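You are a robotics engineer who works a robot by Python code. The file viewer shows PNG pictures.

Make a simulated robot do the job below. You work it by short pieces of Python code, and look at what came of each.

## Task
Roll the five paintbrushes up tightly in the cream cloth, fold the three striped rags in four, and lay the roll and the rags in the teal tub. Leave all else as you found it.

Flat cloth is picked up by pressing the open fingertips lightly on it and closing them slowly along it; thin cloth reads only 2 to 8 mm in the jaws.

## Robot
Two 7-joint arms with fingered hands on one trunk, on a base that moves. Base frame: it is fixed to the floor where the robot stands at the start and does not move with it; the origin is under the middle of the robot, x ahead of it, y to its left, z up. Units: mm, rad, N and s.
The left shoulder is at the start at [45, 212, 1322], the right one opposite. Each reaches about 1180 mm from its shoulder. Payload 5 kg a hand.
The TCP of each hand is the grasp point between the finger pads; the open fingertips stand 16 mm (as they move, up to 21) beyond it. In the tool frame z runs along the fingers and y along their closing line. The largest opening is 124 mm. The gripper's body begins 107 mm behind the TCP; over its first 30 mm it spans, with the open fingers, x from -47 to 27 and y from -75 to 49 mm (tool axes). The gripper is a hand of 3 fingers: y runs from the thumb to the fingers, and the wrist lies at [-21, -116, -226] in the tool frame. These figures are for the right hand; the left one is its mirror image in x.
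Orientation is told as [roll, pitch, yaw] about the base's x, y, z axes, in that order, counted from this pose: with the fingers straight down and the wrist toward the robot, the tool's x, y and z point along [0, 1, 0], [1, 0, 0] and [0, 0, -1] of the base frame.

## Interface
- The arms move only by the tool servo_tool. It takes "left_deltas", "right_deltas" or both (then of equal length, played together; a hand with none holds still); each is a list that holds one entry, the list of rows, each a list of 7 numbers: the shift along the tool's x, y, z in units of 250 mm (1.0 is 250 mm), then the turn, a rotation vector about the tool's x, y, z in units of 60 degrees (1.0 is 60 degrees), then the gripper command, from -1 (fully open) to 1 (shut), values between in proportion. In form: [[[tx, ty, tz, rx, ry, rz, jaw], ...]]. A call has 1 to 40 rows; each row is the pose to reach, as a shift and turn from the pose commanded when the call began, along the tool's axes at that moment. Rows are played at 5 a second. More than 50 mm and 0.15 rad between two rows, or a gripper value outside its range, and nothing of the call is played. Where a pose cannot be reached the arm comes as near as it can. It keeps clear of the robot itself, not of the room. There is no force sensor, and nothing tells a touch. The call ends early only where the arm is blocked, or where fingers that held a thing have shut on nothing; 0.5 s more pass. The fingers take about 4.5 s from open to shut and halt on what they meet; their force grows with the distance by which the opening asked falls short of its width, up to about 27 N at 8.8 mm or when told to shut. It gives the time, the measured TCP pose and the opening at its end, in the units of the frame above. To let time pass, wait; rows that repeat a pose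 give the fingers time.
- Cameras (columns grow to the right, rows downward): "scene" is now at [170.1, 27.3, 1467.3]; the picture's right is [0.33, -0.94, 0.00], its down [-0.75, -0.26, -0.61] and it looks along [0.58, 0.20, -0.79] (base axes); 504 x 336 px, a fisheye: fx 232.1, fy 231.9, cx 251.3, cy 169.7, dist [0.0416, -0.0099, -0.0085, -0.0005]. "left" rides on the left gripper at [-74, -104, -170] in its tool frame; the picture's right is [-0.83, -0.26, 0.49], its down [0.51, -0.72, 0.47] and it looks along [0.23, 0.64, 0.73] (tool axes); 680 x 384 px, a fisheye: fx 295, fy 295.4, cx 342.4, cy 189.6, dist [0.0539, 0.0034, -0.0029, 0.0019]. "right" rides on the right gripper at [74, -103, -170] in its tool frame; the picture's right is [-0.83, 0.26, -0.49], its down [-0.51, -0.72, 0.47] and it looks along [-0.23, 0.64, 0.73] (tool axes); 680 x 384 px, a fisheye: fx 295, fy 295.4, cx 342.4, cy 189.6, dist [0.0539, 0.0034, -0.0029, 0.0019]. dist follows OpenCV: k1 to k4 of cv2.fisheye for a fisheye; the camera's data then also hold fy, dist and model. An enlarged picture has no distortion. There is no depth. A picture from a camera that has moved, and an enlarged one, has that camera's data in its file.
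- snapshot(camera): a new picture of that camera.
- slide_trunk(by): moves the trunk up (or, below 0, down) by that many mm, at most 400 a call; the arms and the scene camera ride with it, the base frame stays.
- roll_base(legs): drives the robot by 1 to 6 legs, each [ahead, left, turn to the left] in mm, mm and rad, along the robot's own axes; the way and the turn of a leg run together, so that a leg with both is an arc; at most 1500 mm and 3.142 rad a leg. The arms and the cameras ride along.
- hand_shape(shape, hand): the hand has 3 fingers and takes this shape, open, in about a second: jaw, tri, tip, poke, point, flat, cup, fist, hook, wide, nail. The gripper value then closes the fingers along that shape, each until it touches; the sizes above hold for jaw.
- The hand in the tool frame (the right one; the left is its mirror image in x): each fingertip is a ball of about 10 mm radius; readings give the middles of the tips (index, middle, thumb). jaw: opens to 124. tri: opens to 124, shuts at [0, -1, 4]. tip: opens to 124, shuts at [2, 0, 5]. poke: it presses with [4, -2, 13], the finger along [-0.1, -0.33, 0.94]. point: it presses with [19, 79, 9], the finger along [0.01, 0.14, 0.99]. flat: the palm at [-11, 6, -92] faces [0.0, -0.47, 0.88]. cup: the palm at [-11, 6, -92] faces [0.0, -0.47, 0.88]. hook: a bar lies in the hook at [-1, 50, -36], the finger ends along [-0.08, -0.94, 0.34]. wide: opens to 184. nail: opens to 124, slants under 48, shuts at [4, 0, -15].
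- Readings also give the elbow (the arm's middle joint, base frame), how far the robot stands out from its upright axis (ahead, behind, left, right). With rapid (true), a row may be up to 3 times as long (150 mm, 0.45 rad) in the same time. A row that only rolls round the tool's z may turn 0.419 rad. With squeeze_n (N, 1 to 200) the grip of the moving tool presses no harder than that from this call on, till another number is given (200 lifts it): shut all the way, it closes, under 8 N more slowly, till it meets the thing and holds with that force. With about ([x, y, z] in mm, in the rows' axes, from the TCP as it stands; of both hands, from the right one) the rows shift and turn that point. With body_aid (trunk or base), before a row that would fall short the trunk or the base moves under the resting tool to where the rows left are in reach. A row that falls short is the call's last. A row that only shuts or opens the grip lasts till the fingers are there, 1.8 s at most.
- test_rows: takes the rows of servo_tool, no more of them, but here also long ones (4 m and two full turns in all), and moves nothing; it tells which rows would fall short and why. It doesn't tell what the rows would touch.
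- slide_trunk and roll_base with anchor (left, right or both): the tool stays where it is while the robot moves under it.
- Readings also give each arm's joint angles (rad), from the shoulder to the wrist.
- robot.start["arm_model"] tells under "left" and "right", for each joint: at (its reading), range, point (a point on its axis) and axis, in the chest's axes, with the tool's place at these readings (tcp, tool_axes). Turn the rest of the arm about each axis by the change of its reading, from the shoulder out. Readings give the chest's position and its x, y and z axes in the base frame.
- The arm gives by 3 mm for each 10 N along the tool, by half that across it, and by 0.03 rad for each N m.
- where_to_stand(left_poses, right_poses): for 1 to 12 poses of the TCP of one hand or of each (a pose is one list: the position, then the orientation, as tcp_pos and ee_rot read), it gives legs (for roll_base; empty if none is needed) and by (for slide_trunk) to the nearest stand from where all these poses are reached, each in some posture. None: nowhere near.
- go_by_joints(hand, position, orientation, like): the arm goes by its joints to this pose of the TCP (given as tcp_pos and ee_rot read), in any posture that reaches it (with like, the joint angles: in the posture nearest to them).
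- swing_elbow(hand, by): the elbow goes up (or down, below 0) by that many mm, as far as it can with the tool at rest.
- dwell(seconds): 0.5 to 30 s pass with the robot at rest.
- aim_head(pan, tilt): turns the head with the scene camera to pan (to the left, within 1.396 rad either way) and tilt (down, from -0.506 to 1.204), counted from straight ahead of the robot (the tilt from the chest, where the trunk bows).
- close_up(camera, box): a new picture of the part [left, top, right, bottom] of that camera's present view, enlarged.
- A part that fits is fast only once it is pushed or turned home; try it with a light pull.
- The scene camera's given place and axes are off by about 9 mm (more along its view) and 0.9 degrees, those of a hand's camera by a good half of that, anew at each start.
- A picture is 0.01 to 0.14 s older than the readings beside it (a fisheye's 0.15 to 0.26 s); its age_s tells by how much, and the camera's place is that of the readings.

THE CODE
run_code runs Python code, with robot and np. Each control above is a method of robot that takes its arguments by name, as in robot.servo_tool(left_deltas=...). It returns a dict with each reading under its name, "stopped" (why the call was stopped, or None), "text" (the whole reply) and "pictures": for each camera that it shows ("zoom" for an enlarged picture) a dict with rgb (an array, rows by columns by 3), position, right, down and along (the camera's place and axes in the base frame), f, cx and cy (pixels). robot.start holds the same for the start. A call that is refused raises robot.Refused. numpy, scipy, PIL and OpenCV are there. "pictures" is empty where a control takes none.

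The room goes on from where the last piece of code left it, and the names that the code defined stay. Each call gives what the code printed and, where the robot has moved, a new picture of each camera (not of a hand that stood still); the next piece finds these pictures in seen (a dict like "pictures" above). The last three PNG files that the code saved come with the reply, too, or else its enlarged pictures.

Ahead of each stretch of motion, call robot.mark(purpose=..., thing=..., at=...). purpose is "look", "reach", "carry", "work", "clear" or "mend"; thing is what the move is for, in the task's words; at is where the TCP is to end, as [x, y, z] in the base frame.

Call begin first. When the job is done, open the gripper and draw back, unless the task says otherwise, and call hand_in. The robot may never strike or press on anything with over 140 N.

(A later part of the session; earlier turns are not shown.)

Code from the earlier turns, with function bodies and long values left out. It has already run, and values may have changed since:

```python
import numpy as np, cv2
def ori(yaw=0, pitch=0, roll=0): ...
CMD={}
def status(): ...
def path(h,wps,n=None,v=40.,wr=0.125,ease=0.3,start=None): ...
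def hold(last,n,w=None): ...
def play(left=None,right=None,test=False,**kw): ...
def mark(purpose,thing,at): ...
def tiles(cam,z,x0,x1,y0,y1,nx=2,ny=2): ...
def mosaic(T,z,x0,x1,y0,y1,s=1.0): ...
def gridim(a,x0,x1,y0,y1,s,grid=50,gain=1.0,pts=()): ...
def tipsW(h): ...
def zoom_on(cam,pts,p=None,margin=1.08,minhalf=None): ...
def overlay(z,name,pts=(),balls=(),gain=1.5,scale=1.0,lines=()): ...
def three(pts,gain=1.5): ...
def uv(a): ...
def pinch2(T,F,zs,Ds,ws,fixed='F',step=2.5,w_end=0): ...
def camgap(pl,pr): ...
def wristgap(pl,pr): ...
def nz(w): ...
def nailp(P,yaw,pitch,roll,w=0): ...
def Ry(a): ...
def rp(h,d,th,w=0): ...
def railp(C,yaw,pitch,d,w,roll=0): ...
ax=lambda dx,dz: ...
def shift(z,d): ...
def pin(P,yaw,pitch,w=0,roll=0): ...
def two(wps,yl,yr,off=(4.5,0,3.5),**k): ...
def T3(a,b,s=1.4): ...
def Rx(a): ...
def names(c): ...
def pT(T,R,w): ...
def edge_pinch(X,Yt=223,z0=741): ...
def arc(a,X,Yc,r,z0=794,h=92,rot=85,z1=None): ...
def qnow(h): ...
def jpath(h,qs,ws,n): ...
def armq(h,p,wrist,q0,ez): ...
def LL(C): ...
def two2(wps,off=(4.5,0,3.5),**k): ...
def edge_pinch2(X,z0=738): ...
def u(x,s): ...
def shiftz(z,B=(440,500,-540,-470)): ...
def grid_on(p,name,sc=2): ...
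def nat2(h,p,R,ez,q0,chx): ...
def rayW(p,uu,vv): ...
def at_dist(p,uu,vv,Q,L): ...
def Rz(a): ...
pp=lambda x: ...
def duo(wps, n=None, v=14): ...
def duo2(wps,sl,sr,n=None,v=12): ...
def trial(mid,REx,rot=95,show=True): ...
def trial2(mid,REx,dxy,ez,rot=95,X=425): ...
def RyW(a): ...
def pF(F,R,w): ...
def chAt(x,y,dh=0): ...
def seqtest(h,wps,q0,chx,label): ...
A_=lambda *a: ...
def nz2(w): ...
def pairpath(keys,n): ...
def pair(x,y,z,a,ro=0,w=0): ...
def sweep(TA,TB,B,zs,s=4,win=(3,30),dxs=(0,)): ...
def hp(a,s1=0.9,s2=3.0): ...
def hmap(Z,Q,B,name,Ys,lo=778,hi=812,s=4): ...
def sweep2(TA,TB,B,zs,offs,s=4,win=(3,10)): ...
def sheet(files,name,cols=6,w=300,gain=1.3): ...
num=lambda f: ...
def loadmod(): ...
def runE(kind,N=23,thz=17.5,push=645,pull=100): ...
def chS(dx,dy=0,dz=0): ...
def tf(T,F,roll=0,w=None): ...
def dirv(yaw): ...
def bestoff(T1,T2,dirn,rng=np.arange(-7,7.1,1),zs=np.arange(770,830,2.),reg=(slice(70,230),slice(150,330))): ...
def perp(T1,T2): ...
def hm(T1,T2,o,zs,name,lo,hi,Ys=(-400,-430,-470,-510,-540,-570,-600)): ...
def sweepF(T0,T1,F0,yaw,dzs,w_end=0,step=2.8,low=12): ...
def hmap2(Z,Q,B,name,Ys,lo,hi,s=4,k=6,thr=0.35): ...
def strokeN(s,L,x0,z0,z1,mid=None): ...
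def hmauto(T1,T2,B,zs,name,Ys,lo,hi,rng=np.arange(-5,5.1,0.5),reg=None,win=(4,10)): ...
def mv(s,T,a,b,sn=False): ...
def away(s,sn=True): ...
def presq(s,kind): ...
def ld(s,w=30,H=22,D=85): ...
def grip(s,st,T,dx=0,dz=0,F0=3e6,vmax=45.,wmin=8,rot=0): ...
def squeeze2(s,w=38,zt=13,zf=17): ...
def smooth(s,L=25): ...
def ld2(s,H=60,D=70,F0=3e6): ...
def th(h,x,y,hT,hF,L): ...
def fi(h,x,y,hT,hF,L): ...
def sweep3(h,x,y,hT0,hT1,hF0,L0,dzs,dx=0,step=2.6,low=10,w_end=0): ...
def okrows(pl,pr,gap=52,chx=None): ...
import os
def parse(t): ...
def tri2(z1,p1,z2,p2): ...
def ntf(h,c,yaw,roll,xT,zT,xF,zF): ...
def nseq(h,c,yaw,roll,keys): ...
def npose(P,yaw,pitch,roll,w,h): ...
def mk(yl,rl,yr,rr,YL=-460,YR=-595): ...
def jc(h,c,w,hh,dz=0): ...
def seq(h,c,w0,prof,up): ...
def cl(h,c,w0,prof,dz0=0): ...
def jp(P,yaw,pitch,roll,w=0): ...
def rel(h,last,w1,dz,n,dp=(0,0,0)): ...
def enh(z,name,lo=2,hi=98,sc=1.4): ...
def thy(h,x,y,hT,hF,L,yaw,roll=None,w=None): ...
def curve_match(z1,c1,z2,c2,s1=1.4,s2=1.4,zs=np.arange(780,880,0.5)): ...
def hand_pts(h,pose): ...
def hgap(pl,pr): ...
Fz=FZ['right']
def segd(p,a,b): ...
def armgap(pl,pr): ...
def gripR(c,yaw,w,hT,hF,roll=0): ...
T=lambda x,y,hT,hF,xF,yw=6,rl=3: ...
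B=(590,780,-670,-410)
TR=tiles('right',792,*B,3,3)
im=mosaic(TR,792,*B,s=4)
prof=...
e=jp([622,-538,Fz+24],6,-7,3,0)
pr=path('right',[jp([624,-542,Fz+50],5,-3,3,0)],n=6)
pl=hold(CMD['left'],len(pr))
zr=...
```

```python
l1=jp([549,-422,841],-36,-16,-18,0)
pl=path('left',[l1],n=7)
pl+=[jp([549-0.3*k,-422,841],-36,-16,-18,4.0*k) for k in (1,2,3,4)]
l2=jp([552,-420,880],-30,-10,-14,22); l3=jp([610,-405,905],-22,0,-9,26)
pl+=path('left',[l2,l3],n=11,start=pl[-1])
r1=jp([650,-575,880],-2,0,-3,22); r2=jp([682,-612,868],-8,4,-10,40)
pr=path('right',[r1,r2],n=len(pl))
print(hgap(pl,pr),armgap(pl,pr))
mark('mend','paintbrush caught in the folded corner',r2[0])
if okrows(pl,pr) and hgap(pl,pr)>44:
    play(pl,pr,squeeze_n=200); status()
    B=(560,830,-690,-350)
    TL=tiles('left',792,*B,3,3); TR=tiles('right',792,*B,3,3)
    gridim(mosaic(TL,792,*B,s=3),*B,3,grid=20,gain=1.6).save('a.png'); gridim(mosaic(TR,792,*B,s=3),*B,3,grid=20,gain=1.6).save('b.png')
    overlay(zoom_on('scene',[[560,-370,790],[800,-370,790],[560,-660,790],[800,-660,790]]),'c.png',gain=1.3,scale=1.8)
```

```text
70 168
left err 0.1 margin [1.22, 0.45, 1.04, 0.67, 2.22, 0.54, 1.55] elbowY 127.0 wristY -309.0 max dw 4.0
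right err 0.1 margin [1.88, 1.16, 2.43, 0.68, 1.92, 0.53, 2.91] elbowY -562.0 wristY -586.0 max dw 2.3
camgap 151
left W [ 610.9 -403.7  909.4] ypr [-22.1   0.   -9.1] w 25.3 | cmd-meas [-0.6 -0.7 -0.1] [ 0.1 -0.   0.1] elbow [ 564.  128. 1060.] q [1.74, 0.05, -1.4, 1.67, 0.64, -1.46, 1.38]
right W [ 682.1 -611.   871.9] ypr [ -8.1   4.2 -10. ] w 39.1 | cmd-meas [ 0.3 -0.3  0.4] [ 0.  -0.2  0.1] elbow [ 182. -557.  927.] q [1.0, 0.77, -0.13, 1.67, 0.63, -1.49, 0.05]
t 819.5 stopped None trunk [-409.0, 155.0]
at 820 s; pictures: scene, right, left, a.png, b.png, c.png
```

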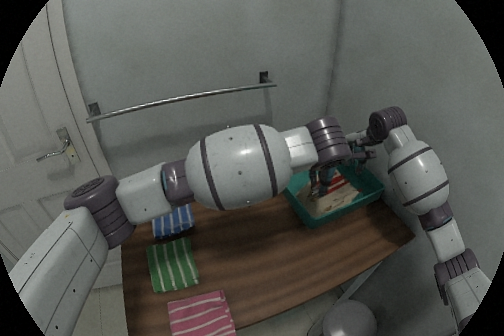

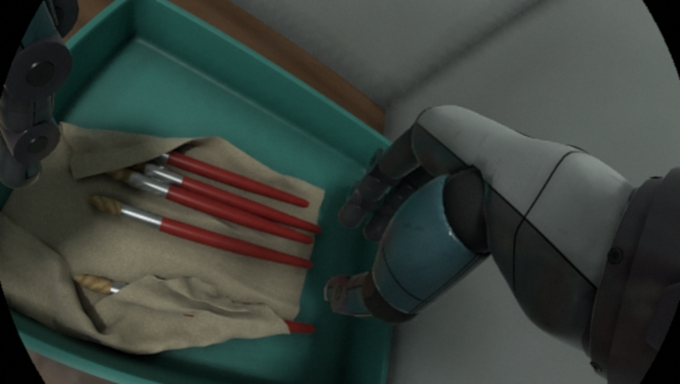

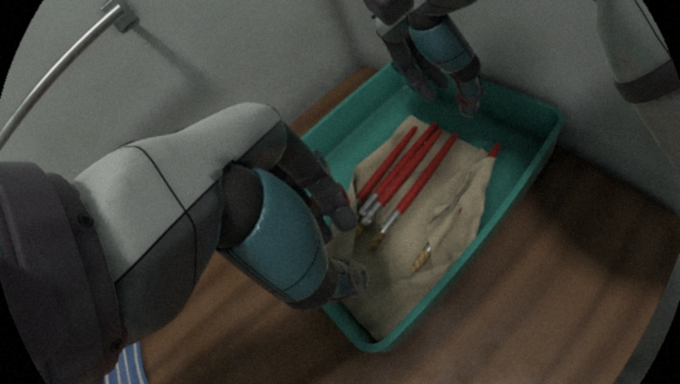

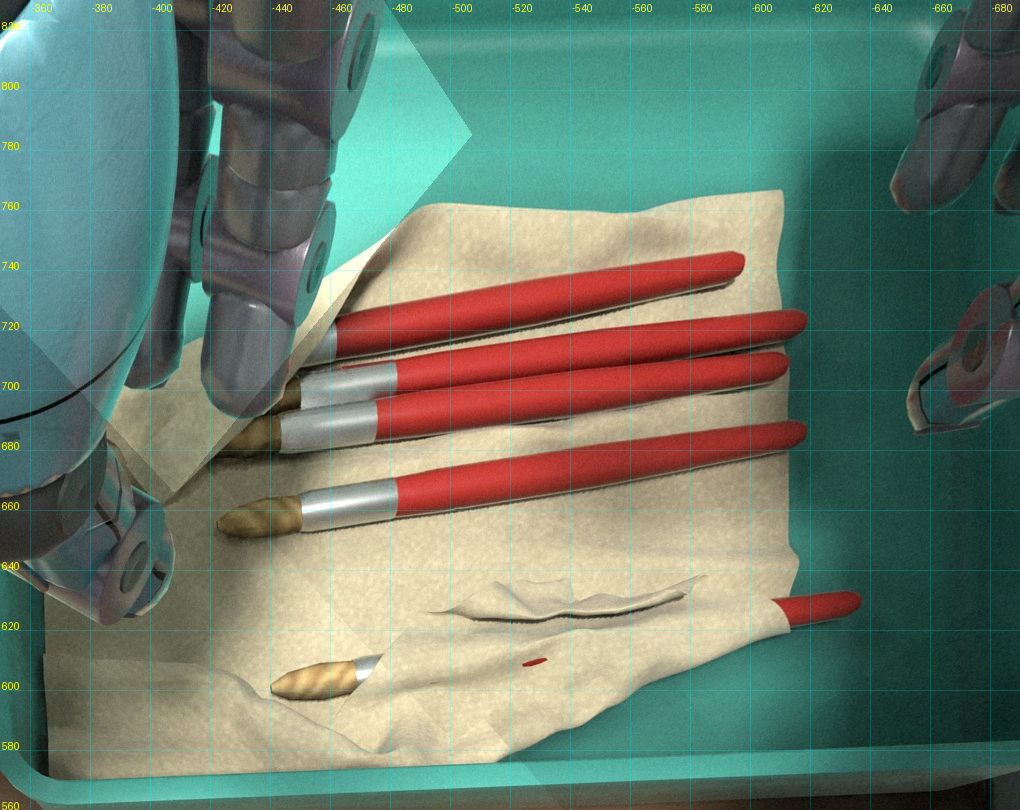

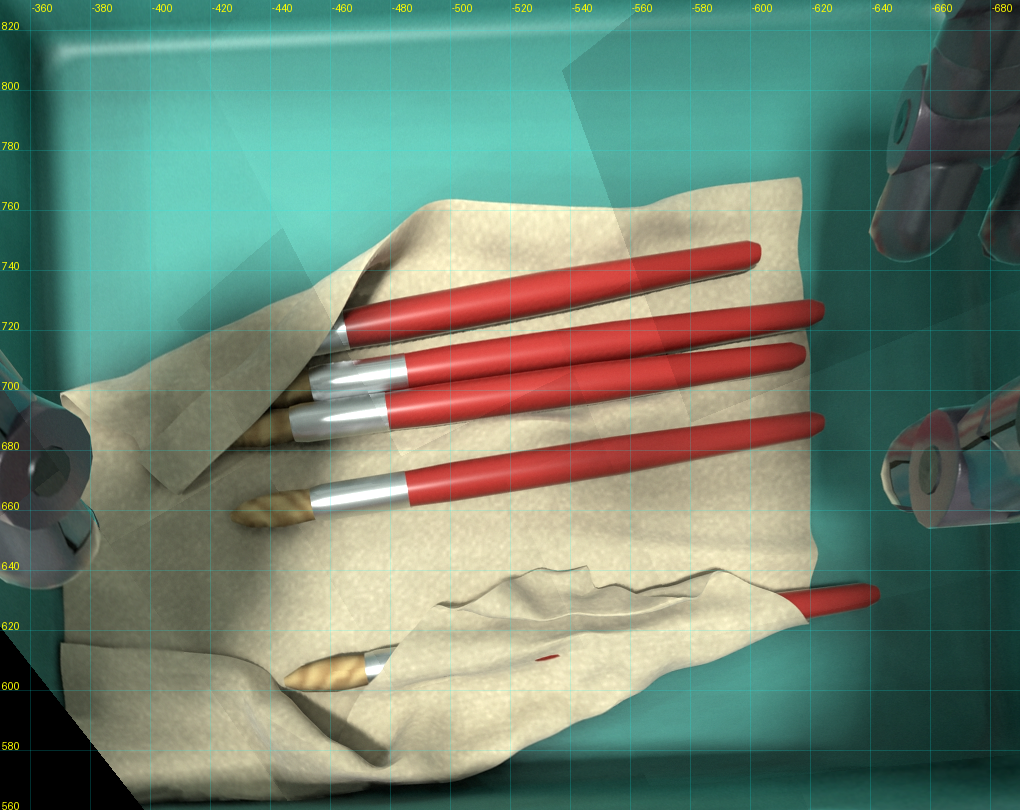

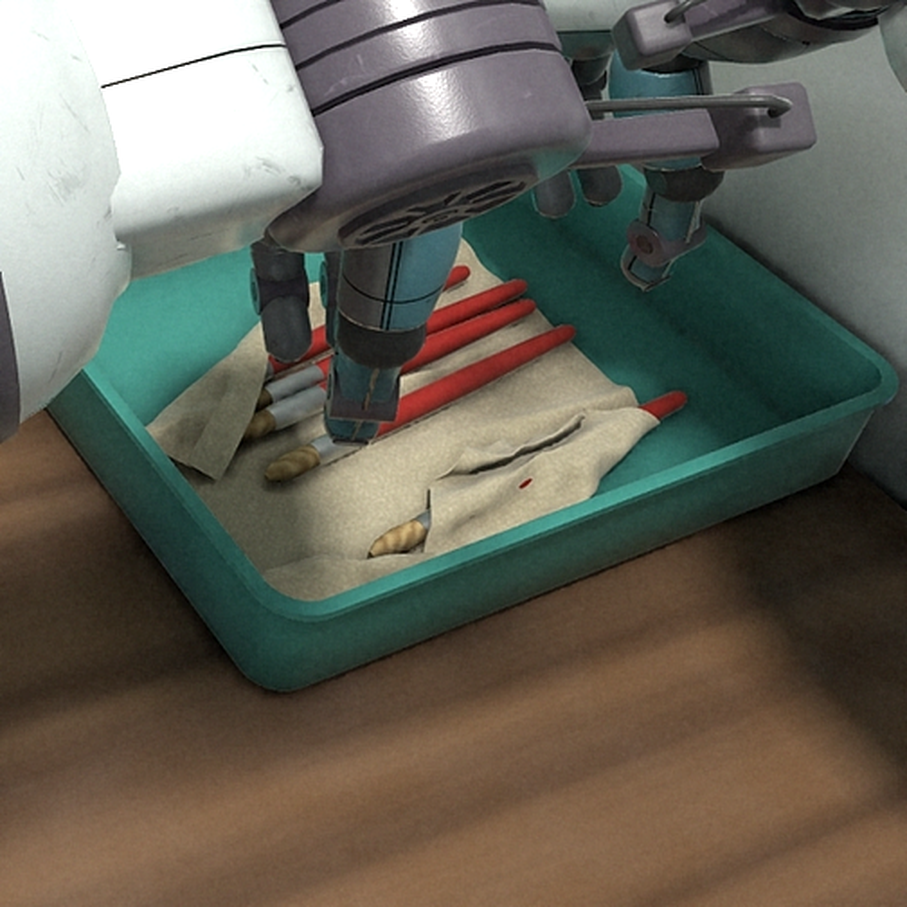

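```python
status()
from PIL import Image
for cam,nm in (('left','a'),('right','b'),('scene','c')):
    r=robot.snapshot(camera=cam)
    p=r['pictures'][cam]
    im=Image.fromarray(p['rgb'].astype(np.uint8))
    im=im.resize((im.width*2,im.height*2),Image.LANCZOS)
    im.save(nm+'.png')
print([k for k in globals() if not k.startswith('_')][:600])
```

```text
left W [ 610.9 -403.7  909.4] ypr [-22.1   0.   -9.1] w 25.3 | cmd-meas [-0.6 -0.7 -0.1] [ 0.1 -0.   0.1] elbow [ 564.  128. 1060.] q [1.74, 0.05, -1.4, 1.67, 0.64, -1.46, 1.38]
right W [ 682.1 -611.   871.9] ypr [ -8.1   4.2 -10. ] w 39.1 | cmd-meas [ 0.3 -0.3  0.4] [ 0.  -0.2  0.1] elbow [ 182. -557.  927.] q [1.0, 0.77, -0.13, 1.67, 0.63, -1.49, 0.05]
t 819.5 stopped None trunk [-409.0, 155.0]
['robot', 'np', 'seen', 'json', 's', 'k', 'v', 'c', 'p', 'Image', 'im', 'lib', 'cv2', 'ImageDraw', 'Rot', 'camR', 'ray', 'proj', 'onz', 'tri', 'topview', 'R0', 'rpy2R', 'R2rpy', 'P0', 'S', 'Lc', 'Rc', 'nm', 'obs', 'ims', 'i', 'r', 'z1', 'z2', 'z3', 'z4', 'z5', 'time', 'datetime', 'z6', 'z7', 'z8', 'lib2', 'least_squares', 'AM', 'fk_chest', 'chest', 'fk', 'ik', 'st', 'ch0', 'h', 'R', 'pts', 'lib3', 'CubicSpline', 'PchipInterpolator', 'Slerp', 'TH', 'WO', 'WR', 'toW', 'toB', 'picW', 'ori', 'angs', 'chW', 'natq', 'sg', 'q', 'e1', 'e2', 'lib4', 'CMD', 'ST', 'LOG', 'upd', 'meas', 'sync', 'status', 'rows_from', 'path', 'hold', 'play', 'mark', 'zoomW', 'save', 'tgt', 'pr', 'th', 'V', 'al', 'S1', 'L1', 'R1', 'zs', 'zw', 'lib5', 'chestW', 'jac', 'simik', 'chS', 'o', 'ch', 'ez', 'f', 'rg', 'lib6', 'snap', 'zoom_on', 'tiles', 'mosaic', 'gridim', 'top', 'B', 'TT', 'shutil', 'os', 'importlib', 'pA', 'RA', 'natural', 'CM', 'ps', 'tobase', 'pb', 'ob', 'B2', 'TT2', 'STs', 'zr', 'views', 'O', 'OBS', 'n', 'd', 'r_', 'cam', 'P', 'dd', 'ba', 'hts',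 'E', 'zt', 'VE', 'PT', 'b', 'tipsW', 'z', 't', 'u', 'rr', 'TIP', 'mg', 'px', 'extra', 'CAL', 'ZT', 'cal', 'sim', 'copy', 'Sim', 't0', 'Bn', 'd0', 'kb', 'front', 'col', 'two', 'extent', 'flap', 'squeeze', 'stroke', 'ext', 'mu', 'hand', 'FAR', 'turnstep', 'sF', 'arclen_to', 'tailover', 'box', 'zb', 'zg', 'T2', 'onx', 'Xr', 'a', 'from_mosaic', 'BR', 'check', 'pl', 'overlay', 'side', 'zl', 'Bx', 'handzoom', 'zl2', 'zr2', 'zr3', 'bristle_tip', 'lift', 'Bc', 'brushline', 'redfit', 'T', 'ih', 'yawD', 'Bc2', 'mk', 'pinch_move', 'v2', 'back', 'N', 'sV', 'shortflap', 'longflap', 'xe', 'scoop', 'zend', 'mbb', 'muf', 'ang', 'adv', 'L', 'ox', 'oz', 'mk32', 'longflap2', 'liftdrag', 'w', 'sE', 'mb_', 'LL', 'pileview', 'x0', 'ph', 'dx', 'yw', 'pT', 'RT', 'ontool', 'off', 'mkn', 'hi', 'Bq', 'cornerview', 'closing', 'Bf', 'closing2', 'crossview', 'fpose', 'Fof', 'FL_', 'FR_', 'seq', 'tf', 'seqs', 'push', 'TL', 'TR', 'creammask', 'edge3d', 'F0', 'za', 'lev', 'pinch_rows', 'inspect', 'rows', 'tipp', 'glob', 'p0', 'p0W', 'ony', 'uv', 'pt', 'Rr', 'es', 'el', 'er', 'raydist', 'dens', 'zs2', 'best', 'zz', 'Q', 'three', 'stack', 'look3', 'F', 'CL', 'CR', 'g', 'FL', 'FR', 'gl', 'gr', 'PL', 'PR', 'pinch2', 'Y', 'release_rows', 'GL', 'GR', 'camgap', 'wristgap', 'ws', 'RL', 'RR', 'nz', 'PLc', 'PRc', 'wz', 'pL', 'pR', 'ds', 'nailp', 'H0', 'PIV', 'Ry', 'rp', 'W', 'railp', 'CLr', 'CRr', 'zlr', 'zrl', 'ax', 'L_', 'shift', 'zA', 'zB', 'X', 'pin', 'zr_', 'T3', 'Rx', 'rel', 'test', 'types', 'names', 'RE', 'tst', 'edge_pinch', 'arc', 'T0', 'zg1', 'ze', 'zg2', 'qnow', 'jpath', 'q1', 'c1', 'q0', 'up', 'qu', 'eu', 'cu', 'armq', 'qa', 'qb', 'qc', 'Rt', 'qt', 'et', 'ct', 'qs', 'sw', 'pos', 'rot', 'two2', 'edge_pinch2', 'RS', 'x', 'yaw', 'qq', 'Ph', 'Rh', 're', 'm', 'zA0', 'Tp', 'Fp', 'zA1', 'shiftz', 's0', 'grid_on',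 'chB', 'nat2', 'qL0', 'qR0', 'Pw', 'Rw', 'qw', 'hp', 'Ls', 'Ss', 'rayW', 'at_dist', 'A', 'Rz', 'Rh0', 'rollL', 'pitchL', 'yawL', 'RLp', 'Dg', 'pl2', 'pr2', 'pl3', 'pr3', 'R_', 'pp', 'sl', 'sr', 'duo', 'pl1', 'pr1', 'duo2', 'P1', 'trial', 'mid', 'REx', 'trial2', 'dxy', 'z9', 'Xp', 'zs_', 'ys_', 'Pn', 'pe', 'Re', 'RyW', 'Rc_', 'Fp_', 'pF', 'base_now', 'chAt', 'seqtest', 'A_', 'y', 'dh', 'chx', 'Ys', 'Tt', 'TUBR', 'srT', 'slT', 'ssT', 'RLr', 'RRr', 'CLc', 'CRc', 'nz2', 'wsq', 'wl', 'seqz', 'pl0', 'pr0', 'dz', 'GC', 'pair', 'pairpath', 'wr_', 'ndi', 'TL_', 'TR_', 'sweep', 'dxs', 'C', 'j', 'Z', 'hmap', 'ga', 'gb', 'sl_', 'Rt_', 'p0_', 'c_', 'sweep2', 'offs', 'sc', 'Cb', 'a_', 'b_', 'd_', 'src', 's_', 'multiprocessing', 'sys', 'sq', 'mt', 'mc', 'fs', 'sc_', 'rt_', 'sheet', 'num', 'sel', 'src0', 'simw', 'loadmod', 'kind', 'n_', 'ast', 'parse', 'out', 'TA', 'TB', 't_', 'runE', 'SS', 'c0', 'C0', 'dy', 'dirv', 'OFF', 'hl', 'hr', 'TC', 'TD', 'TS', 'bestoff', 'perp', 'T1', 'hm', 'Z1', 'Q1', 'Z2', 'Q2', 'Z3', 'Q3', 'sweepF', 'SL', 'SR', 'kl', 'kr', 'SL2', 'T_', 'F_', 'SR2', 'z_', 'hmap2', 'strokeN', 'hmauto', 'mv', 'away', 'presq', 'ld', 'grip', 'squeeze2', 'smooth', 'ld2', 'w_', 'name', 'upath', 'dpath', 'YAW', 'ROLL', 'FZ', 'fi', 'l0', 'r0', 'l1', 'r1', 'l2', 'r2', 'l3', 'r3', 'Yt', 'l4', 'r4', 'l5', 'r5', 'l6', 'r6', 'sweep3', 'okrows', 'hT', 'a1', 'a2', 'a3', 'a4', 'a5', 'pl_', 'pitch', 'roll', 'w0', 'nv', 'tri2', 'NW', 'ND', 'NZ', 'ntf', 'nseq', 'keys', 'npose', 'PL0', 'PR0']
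at 820 s; pictures: a.png, b.png, c.png
```

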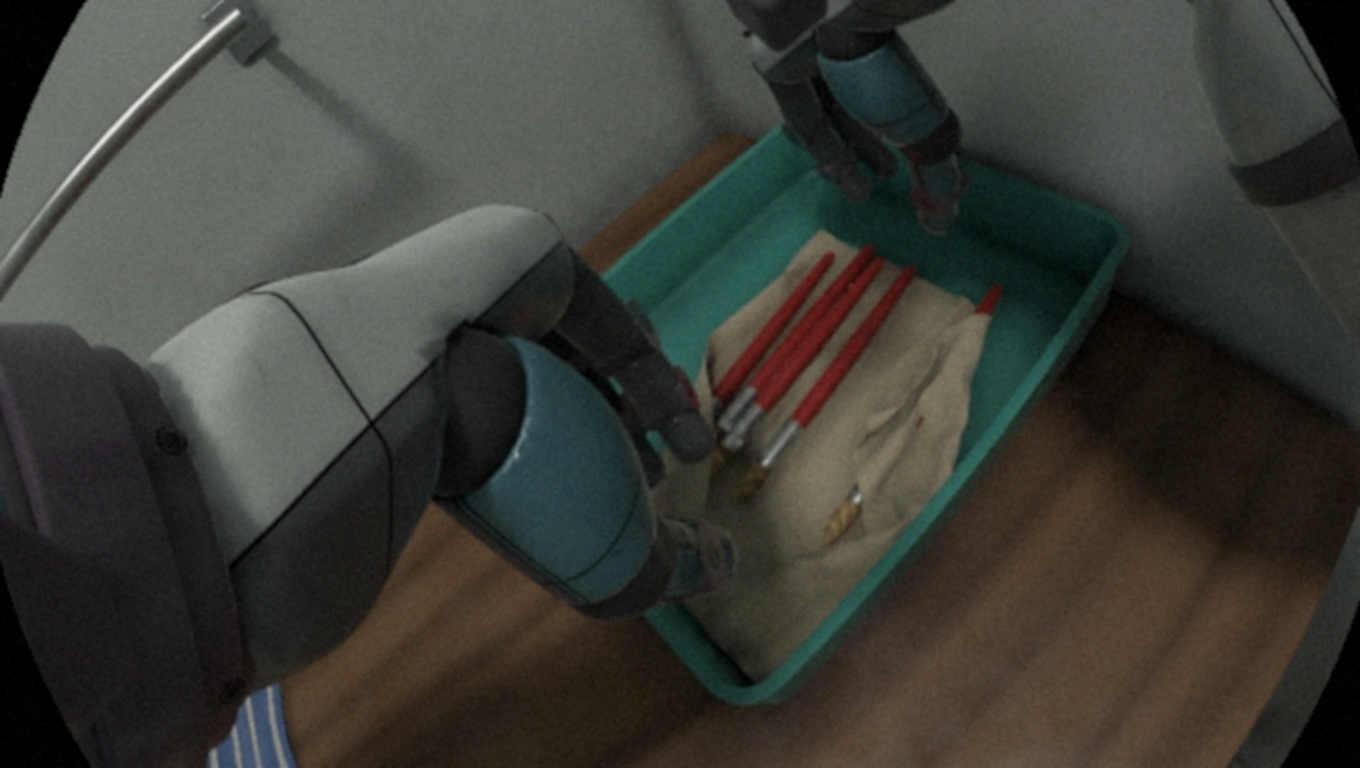

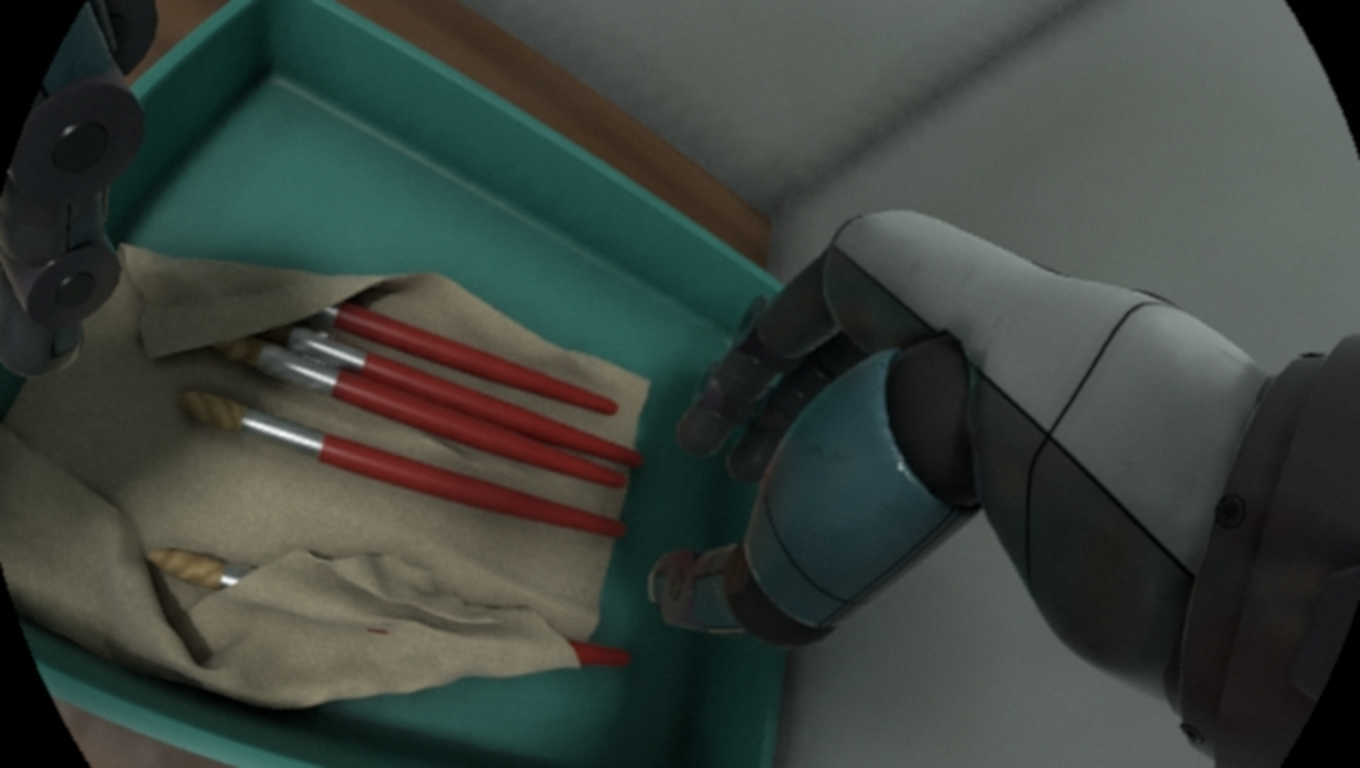

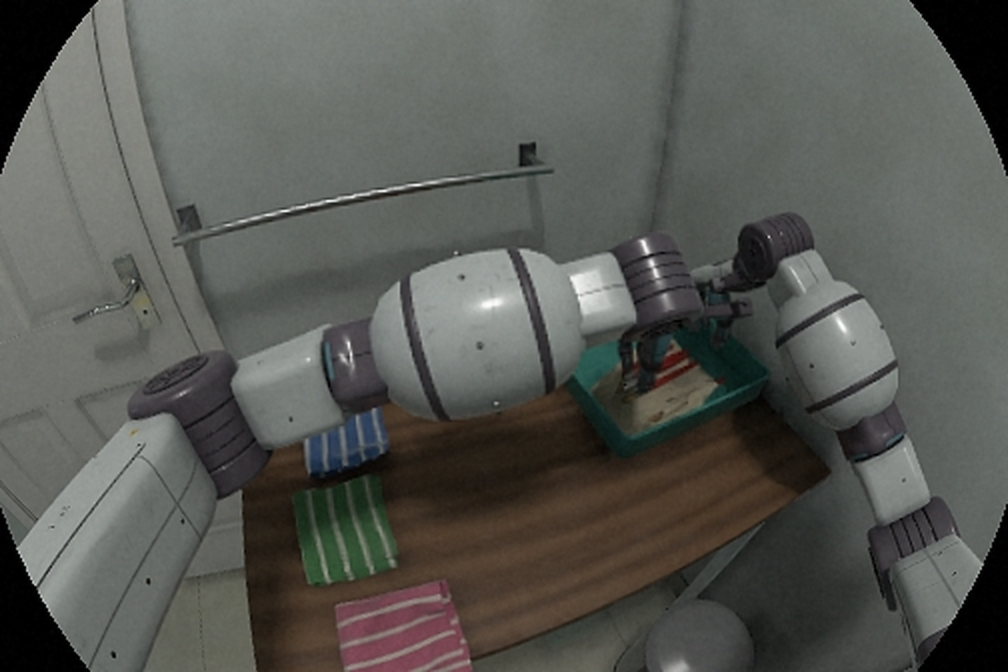

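```python
import inspect
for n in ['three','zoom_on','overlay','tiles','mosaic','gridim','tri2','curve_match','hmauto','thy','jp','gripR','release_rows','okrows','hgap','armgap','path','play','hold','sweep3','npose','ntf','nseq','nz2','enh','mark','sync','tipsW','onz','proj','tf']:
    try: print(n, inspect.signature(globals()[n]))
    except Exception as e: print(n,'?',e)
three([(560,-380,790),(680,-380,790),(560,-650,790),(680,-650,790)])
```

```text
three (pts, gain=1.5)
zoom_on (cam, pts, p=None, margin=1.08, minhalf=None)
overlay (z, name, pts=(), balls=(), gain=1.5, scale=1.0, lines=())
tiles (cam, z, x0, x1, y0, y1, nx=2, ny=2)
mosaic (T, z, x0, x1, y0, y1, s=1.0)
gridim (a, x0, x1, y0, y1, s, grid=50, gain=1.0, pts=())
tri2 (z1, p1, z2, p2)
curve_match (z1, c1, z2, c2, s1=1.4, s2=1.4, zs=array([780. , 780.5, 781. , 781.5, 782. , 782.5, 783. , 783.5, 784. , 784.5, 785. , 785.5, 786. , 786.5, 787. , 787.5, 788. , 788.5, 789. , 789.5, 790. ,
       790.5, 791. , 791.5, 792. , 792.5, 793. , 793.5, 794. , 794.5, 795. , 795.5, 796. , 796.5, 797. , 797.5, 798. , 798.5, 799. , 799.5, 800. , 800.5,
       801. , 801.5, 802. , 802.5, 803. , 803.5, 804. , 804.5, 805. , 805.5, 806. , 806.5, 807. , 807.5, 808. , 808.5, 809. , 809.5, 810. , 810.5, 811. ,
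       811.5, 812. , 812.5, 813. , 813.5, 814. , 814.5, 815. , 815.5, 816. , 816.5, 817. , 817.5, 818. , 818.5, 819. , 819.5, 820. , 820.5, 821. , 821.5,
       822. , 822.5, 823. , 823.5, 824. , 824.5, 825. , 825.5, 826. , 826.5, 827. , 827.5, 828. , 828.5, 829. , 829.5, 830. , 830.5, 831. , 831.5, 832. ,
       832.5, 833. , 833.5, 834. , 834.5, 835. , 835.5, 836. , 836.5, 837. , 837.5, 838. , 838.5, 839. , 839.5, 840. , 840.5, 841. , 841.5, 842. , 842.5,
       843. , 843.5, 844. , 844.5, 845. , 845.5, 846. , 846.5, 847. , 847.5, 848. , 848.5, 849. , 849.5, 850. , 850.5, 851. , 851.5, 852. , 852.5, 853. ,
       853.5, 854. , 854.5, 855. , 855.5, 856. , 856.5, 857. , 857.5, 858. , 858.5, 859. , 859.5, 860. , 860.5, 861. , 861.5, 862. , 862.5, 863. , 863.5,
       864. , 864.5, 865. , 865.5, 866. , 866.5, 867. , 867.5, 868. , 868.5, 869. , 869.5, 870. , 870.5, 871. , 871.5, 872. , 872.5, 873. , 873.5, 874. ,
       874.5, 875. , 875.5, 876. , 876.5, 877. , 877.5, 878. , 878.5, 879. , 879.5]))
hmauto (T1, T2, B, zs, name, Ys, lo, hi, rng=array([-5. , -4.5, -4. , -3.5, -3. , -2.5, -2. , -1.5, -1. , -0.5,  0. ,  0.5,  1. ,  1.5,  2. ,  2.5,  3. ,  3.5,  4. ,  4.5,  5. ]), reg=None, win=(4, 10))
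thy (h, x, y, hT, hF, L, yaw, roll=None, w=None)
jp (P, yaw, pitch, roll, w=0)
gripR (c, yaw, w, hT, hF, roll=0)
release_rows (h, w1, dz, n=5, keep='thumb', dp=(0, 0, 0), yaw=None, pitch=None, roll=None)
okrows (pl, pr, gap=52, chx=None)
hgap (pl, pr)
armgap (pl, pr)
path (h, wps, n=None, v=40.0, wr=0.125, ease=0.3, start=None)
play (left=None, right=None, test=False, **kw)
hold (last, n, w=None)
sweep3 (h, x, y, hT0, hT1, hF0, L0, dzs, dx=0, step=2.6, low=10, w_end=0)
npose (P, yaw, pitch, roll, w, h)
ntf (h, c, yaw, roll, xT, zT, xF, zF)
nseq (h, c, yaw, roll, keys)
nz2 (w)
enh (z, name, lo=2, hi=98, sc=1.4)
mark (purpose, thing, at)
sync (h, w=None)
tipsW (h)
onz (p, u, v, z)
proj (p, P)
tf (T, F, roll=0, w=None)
at 820 s; pictures: a.png, b.png, c.png
```

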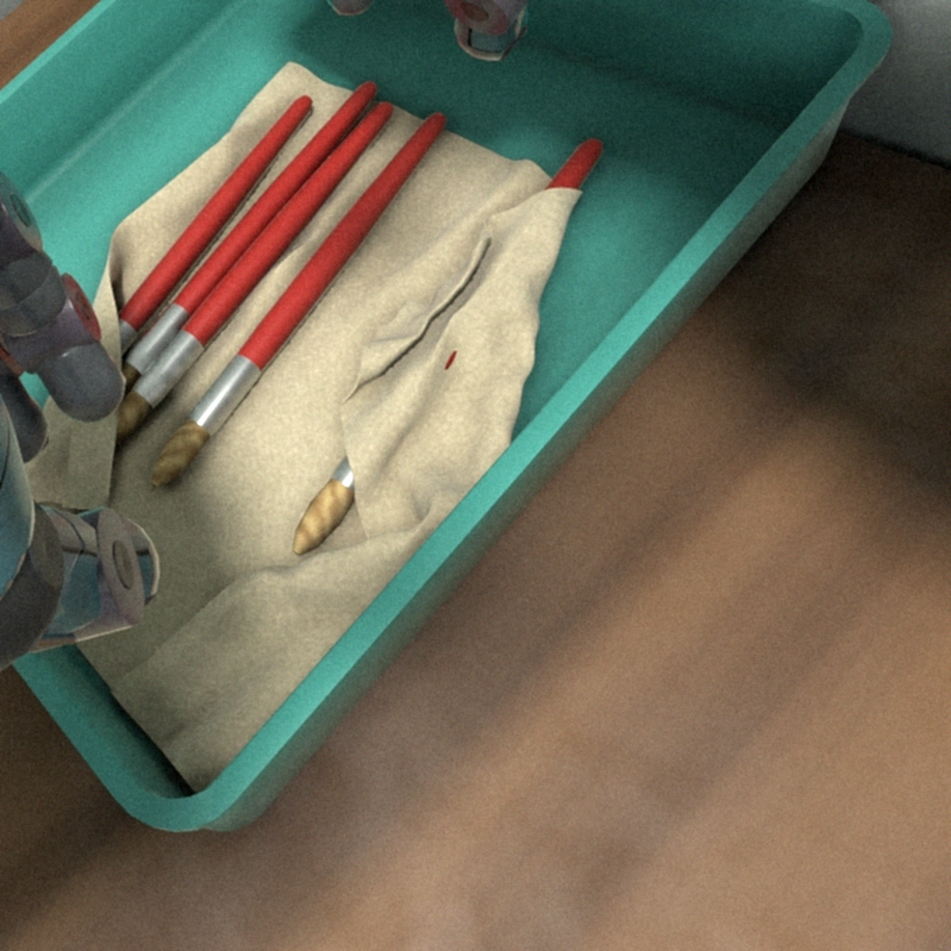

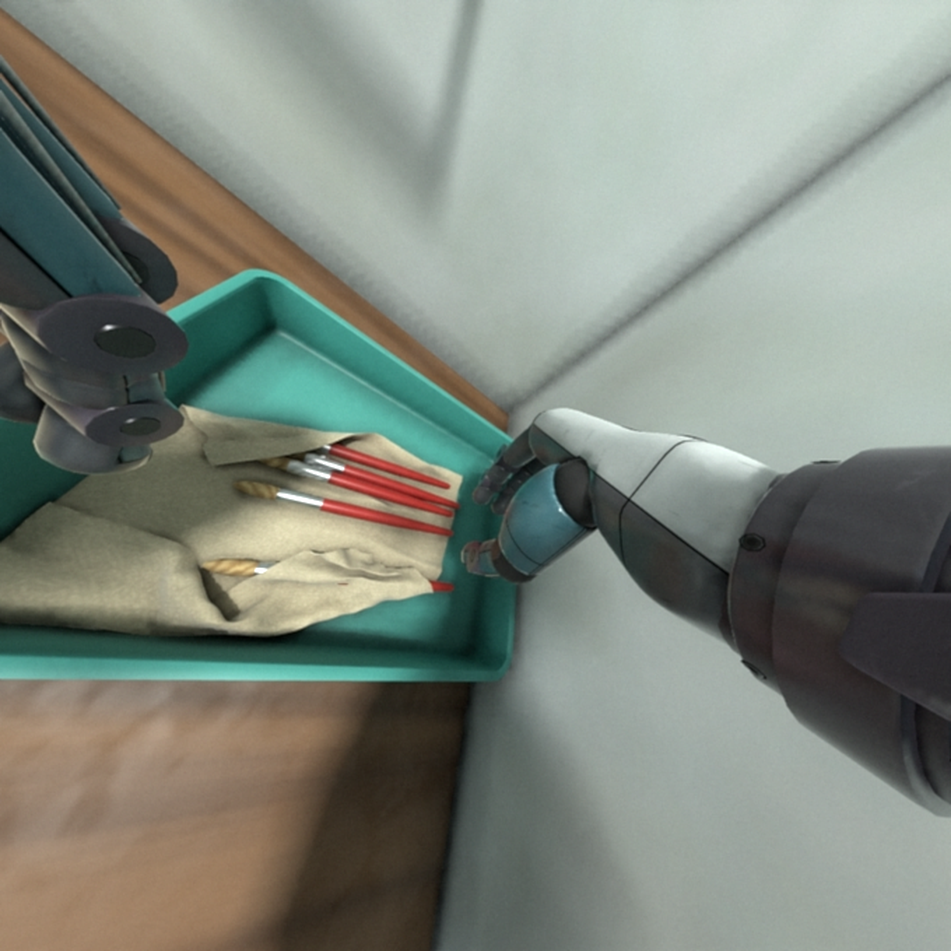

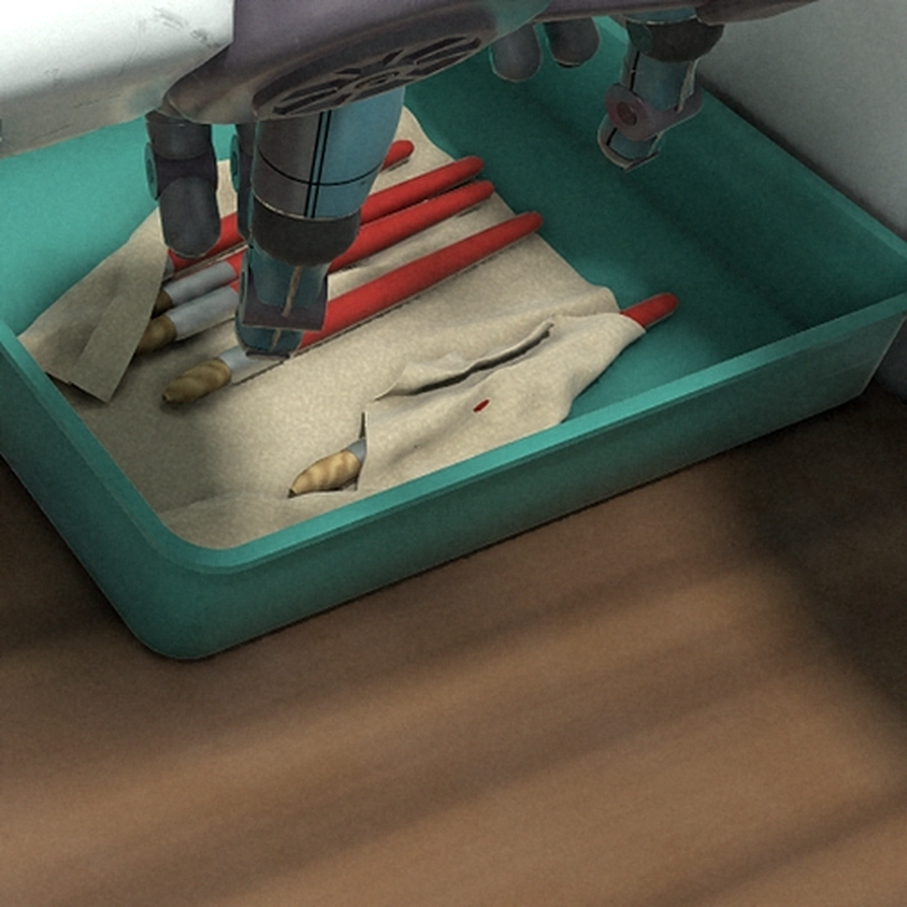

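```python
for o in [(0,0,0),(0,20,0),(0,0,20),(20,0,0)]:
    R=ori(*o); print(o,'wristR',np.round(R@np.array([-21,-116,-226.])),'camR',np.round(R@np.array([74,-103,-170.])),'wristL',np.round(R@np.array([21,-116,-226.])),'camL',np.round(R@np.array([-74,-104,-170.])))
print(CMD)
print(type(jp((600,-500,800),0,0,0,0)), jp((600,-500,800),0,0,0,0))
import dis
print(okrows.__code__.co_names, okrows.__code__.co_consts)
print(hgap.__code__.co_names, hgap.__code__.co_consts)
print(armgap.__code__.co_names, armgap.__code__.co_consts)
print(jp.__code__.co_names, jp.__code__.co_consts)
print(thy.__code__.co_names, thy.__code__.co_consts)
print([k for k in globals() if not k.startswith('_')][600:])
print(os.listdir('.'))
```

```text
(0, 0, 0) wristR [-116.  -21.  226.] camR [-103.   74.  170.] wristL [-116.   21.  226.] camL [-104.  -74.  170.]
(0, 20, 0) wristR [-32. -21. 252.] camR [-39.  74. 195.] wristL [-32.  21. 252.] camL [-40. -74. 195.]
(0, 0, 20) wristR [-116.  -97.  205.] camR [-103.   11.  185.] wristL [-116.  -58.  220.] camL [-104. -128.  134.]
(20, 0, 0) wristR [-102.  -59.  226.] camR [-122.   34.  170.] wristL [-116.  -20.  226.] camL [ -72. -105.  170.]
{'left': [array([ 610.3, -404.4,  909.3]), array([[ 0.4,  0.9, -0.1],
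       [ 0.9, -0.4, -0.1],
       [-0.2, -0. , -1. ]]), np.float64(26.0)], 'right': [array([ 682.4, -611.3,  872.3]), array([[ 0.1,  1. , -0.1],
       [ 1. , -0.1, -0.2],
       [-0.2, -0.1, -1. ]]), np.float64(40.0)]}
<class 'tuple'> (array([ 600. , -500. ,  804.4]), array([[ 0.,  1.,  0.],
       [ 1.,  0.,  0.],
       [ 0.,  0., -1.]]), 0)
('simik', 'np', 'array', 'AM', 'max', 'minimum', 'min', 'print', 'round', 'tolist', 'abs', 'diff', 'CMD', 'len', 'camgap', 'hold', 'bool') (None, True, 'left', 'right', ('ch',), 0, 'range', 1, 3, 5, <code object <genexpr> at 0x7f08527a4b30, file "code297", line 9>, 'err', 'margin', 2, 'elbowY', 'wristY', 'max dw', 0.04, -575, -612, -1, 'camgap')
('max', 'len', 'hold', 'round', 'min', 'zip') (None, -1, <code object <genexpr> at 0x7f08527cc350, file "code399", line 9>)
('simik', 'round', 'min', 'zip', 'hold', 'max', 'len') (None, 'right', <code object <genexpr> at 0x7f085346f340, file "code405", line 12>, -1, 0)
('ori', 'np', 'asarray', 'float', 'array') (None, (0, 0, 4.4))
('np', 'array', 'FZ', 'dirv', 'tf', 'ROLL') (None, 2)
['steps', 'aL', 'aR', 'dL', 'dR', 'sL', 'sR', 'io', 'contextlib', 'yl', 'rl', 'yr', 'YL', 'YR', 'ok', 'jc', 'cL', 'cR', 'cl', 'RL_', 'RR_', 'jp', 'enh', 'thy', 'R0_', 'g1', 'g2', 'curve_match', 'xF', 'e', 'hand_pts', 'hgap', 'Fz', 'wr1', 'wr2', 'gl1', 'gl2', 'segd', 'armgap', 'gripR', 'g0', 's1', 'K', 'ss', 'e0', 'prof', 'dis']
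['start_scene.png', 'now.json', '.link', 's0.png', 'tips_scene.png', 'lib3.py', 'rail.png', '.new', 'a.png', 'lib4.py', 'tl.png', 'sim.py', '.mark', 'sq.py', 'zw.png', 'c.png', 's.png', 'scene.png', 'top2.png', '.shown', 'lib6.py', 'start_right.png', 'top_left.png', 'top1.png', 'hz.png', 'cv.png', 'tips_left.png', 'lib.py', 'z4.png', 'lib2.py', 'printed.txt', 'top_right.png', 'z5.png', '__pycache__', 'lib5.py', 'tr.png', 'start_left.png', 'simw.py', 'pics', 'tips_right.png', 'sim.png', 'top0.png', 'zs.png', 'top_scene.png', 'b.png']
at 820 s; pictures: none, as the robot has not moved
```

```python
import io, contextlib
def quiet(f,*a,**k):
    s=io.StringIO()
    with contextlib.redirect_stdout(s): r=f(*a,**k)
    return r,s.getvalue()
for rp_,ro in [((572,-605,Fz+70),(0,0,0)),((572,-605,Fz+70),(-8,-20,-5)),((560,-605,Fz+75),(-8,-35,-5)),((572,-605,Fz+70),(10,-25,-12))]:
    Rp=jp(rp_,*ro,0)
    pr=path('right',[Rp],n=12)
    for lp,lo in [((615,-465,Fz+14),(0,15,0)),((640,-470,Fz+14),(0,10,0)),((670,-490,Fz+14),(4,0,0)),((728,-495,Fz+14),(4,0,0)),((615,-465,Fz+14),(0,20,-8)),((670,-490,Fz+14),(4,10,-8))]:
        Lp=jp(lp,*lo,20)
        pl=path('left',[Lp],n=12)
        ok,txt=quiet(okrows,pl,pr,gap=47)
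        print(rp_,ro,lp,lo,'hgap',hgap(pl[-1:],pr[-1:]),'arm',armgap(pl,pr),ok)
    print(txt)
```

```text
(572, -605, 856.0) (0, 0, 0) (615, -465, 800.0) (0, 15, 0) hgap 43 arm 134 False
(572, -605, 856.0) (0, 0, 0) (640, -470, 800.0) (0, 10, 0) hgap 36 arm 135 False
(572, -605, 856.0) (0, 0, 0) (670, -490, 800.0) (4, 0, 0) hgap 18 arm 127 False
(572, -605, 856.0) (0, 0, 0) (728, -495, 800.0) (4, 0, 0) hgap 19 arm 132 False
(572, -605, 856.0) (0, 0, 0) (615, -465, 800.0) (0, 20, -8) hgap 69 arm 145 False
(572, -605, 856.0) (0, 0, 0) (670, -490, 800.0) (4, 10, -8) hgap 46 arm 137 False
left err 0.2 margin [1.23, 0.14, 1.16, 0.86, 2.22, 0.51, 1.42] elbowY -8.0 wristY -442.0 max dw 0.6
right err 0.2 margin [1.78, 1.18, 2.36, 0.65, 1.91, 0.53, 2.93] elbowY -570.0 wristY -626.0 max dw 4.0
camgap 38

(572, -605, 856.0) (-8, -20, -5) (615, -465, 800.0) (0, 15, 0) hgap 40 arm 116 False
(572, -605, 856.0) (-8, -20, -5) (640, -470, 800.0) (0, 10, 0) hgap 31 arm 117 False
(572, -605, 856.0) (-8, -20, -5) (670, -490, 800.0) (4, 0, 0) hgap 4 arm 109 False
(572, -605, 856.0) (-8, -20, -5) (728, -495, 800.0) (4, 0, 0) hgap 42 arm 118 False
(572, -605, 856.0) (-8, -20, -5) (615, -465, 800.0) (0, 20, -8) hgap 65 arm 129 True
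(572, -605, 856.0) (-8, -20, -5) (670, -490, 800.0) (4, 10, -8) hgap 45 arm 123 True
left err 0.2 margin [1.23, 0.14, 1.16, 0.86, 2.22, 0.51, 1.42] elbowY -8.0 wristY -442.0 max dw 0.6
right err 0.1 margin [1.54, 1.13, 2.22, 0.47, 2.17, 0.54, 2.91] elbowY -561.0 wristY -580.0 max dw 4.0
camgap 50

(560, -605, 861.0) (-8, -35, -5) (615, -465, 800.0) (0, 15, 0) hgap 43 arm 122 True
(560, -605, 861.0) (-8, -35, -5) (640, -470, 800.0) (0, 10, 0) hgap 44 arm 123 True
(560, -605, 861.0) (-8, -35, -5) (670, -490, 800.0) (4, 0, 0) hgap 23 arm 115 False
(560, -605, 861.0) (-8, -35, -5) (728, -495, 800.0) (4, 0, 0) hgap 65 arm 124 False
(560, -605, 861.0) (-8, -35, -5) (615, -465, 800.0) (0, 20, -8) hgap 77 arm 133 True
(560, -605, 861.0) (-8, -35, -5) (670, -490, 800.0) (4, 10, -8) hgap 67 arm 128 True
left err 0.2 margin [1.23, 0.14, 1.16, 0.86, 2.22, 0.51, 1.42] elbowY -8.0 wristY -442.0 max dw 0.6
right err 0.3 margin [1.39, 1.03, 2.13, 0.43, 2.17, 0.55, 2.91] elbowY -560.0 wristY -579.0 max dw 4.0
camgap 63

(572, -605, 856.0) (10, -25, -12) (615, -465, 800.0) (0, 15, 0) hgap 33 arm 130 False
(572, -605, 856.0) (10, -25, -12) (640, -470, 800.0) (0, 10, 0) hgap 29 arm 130 False
(572, -605, 856.0) (10, -25, -12) (670, -490, 800.0) (4, 0, 0) hgap 20 arm 122 False
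(572, -605, 856.0) (10, -25, -12) (728, -495, 800.0) (4, 0, 0) hgap 55 arm 128 False
(572, -605, 856.0) (10, -25, -12) (615, -465, 800.0) (0, 20, -8) hgap 64 arm 140 False
(572, -605, 856.0) (10, -25, -12) (670, -490, 800.0) (4, 10, -8) hgap 59 arm 133 False
left err 0.2 margin [1.23, 0.14, 1.16, 0.86, 2.22, 0.51, 1.42] elbowY -8.0 wristY -442.0 max dw 0.6
right err 0.2 margin [1.46, 1.18, 2.18, 0.52, 1.86, 0.54, 2.64] elbowY -564.0 wristY -613.0 max dw 4.0
camgap 64
at 820 s; pictures: none, as the robot has not moved
```

```python
B=(540,860,-700,-340)
gridim(mosaic(tiles('left',790,*B,3,3),790,*B,s=3),*B,3,grid=20,gain=1.7).save('a.png')
gridim(mosaic(tiles('right',790,*B,3,3),790,*B,s=3),*B,3,grid=20,gain=1.7).save('b.png')
print(tipsW('left'),tipsW('right'))
```

```text
[[ 629.5 -420.   905.3]
 [ 637.6 -398.8  902.4]
 [ 588.7 -395.1  905.2]] [[ 712.4 -607.1  862.9]
 [ 709.3 -631.4  867.9]
 [ 651.1 -607.8  870.4]]
at 820 s; pictures: a.png, b.png
```

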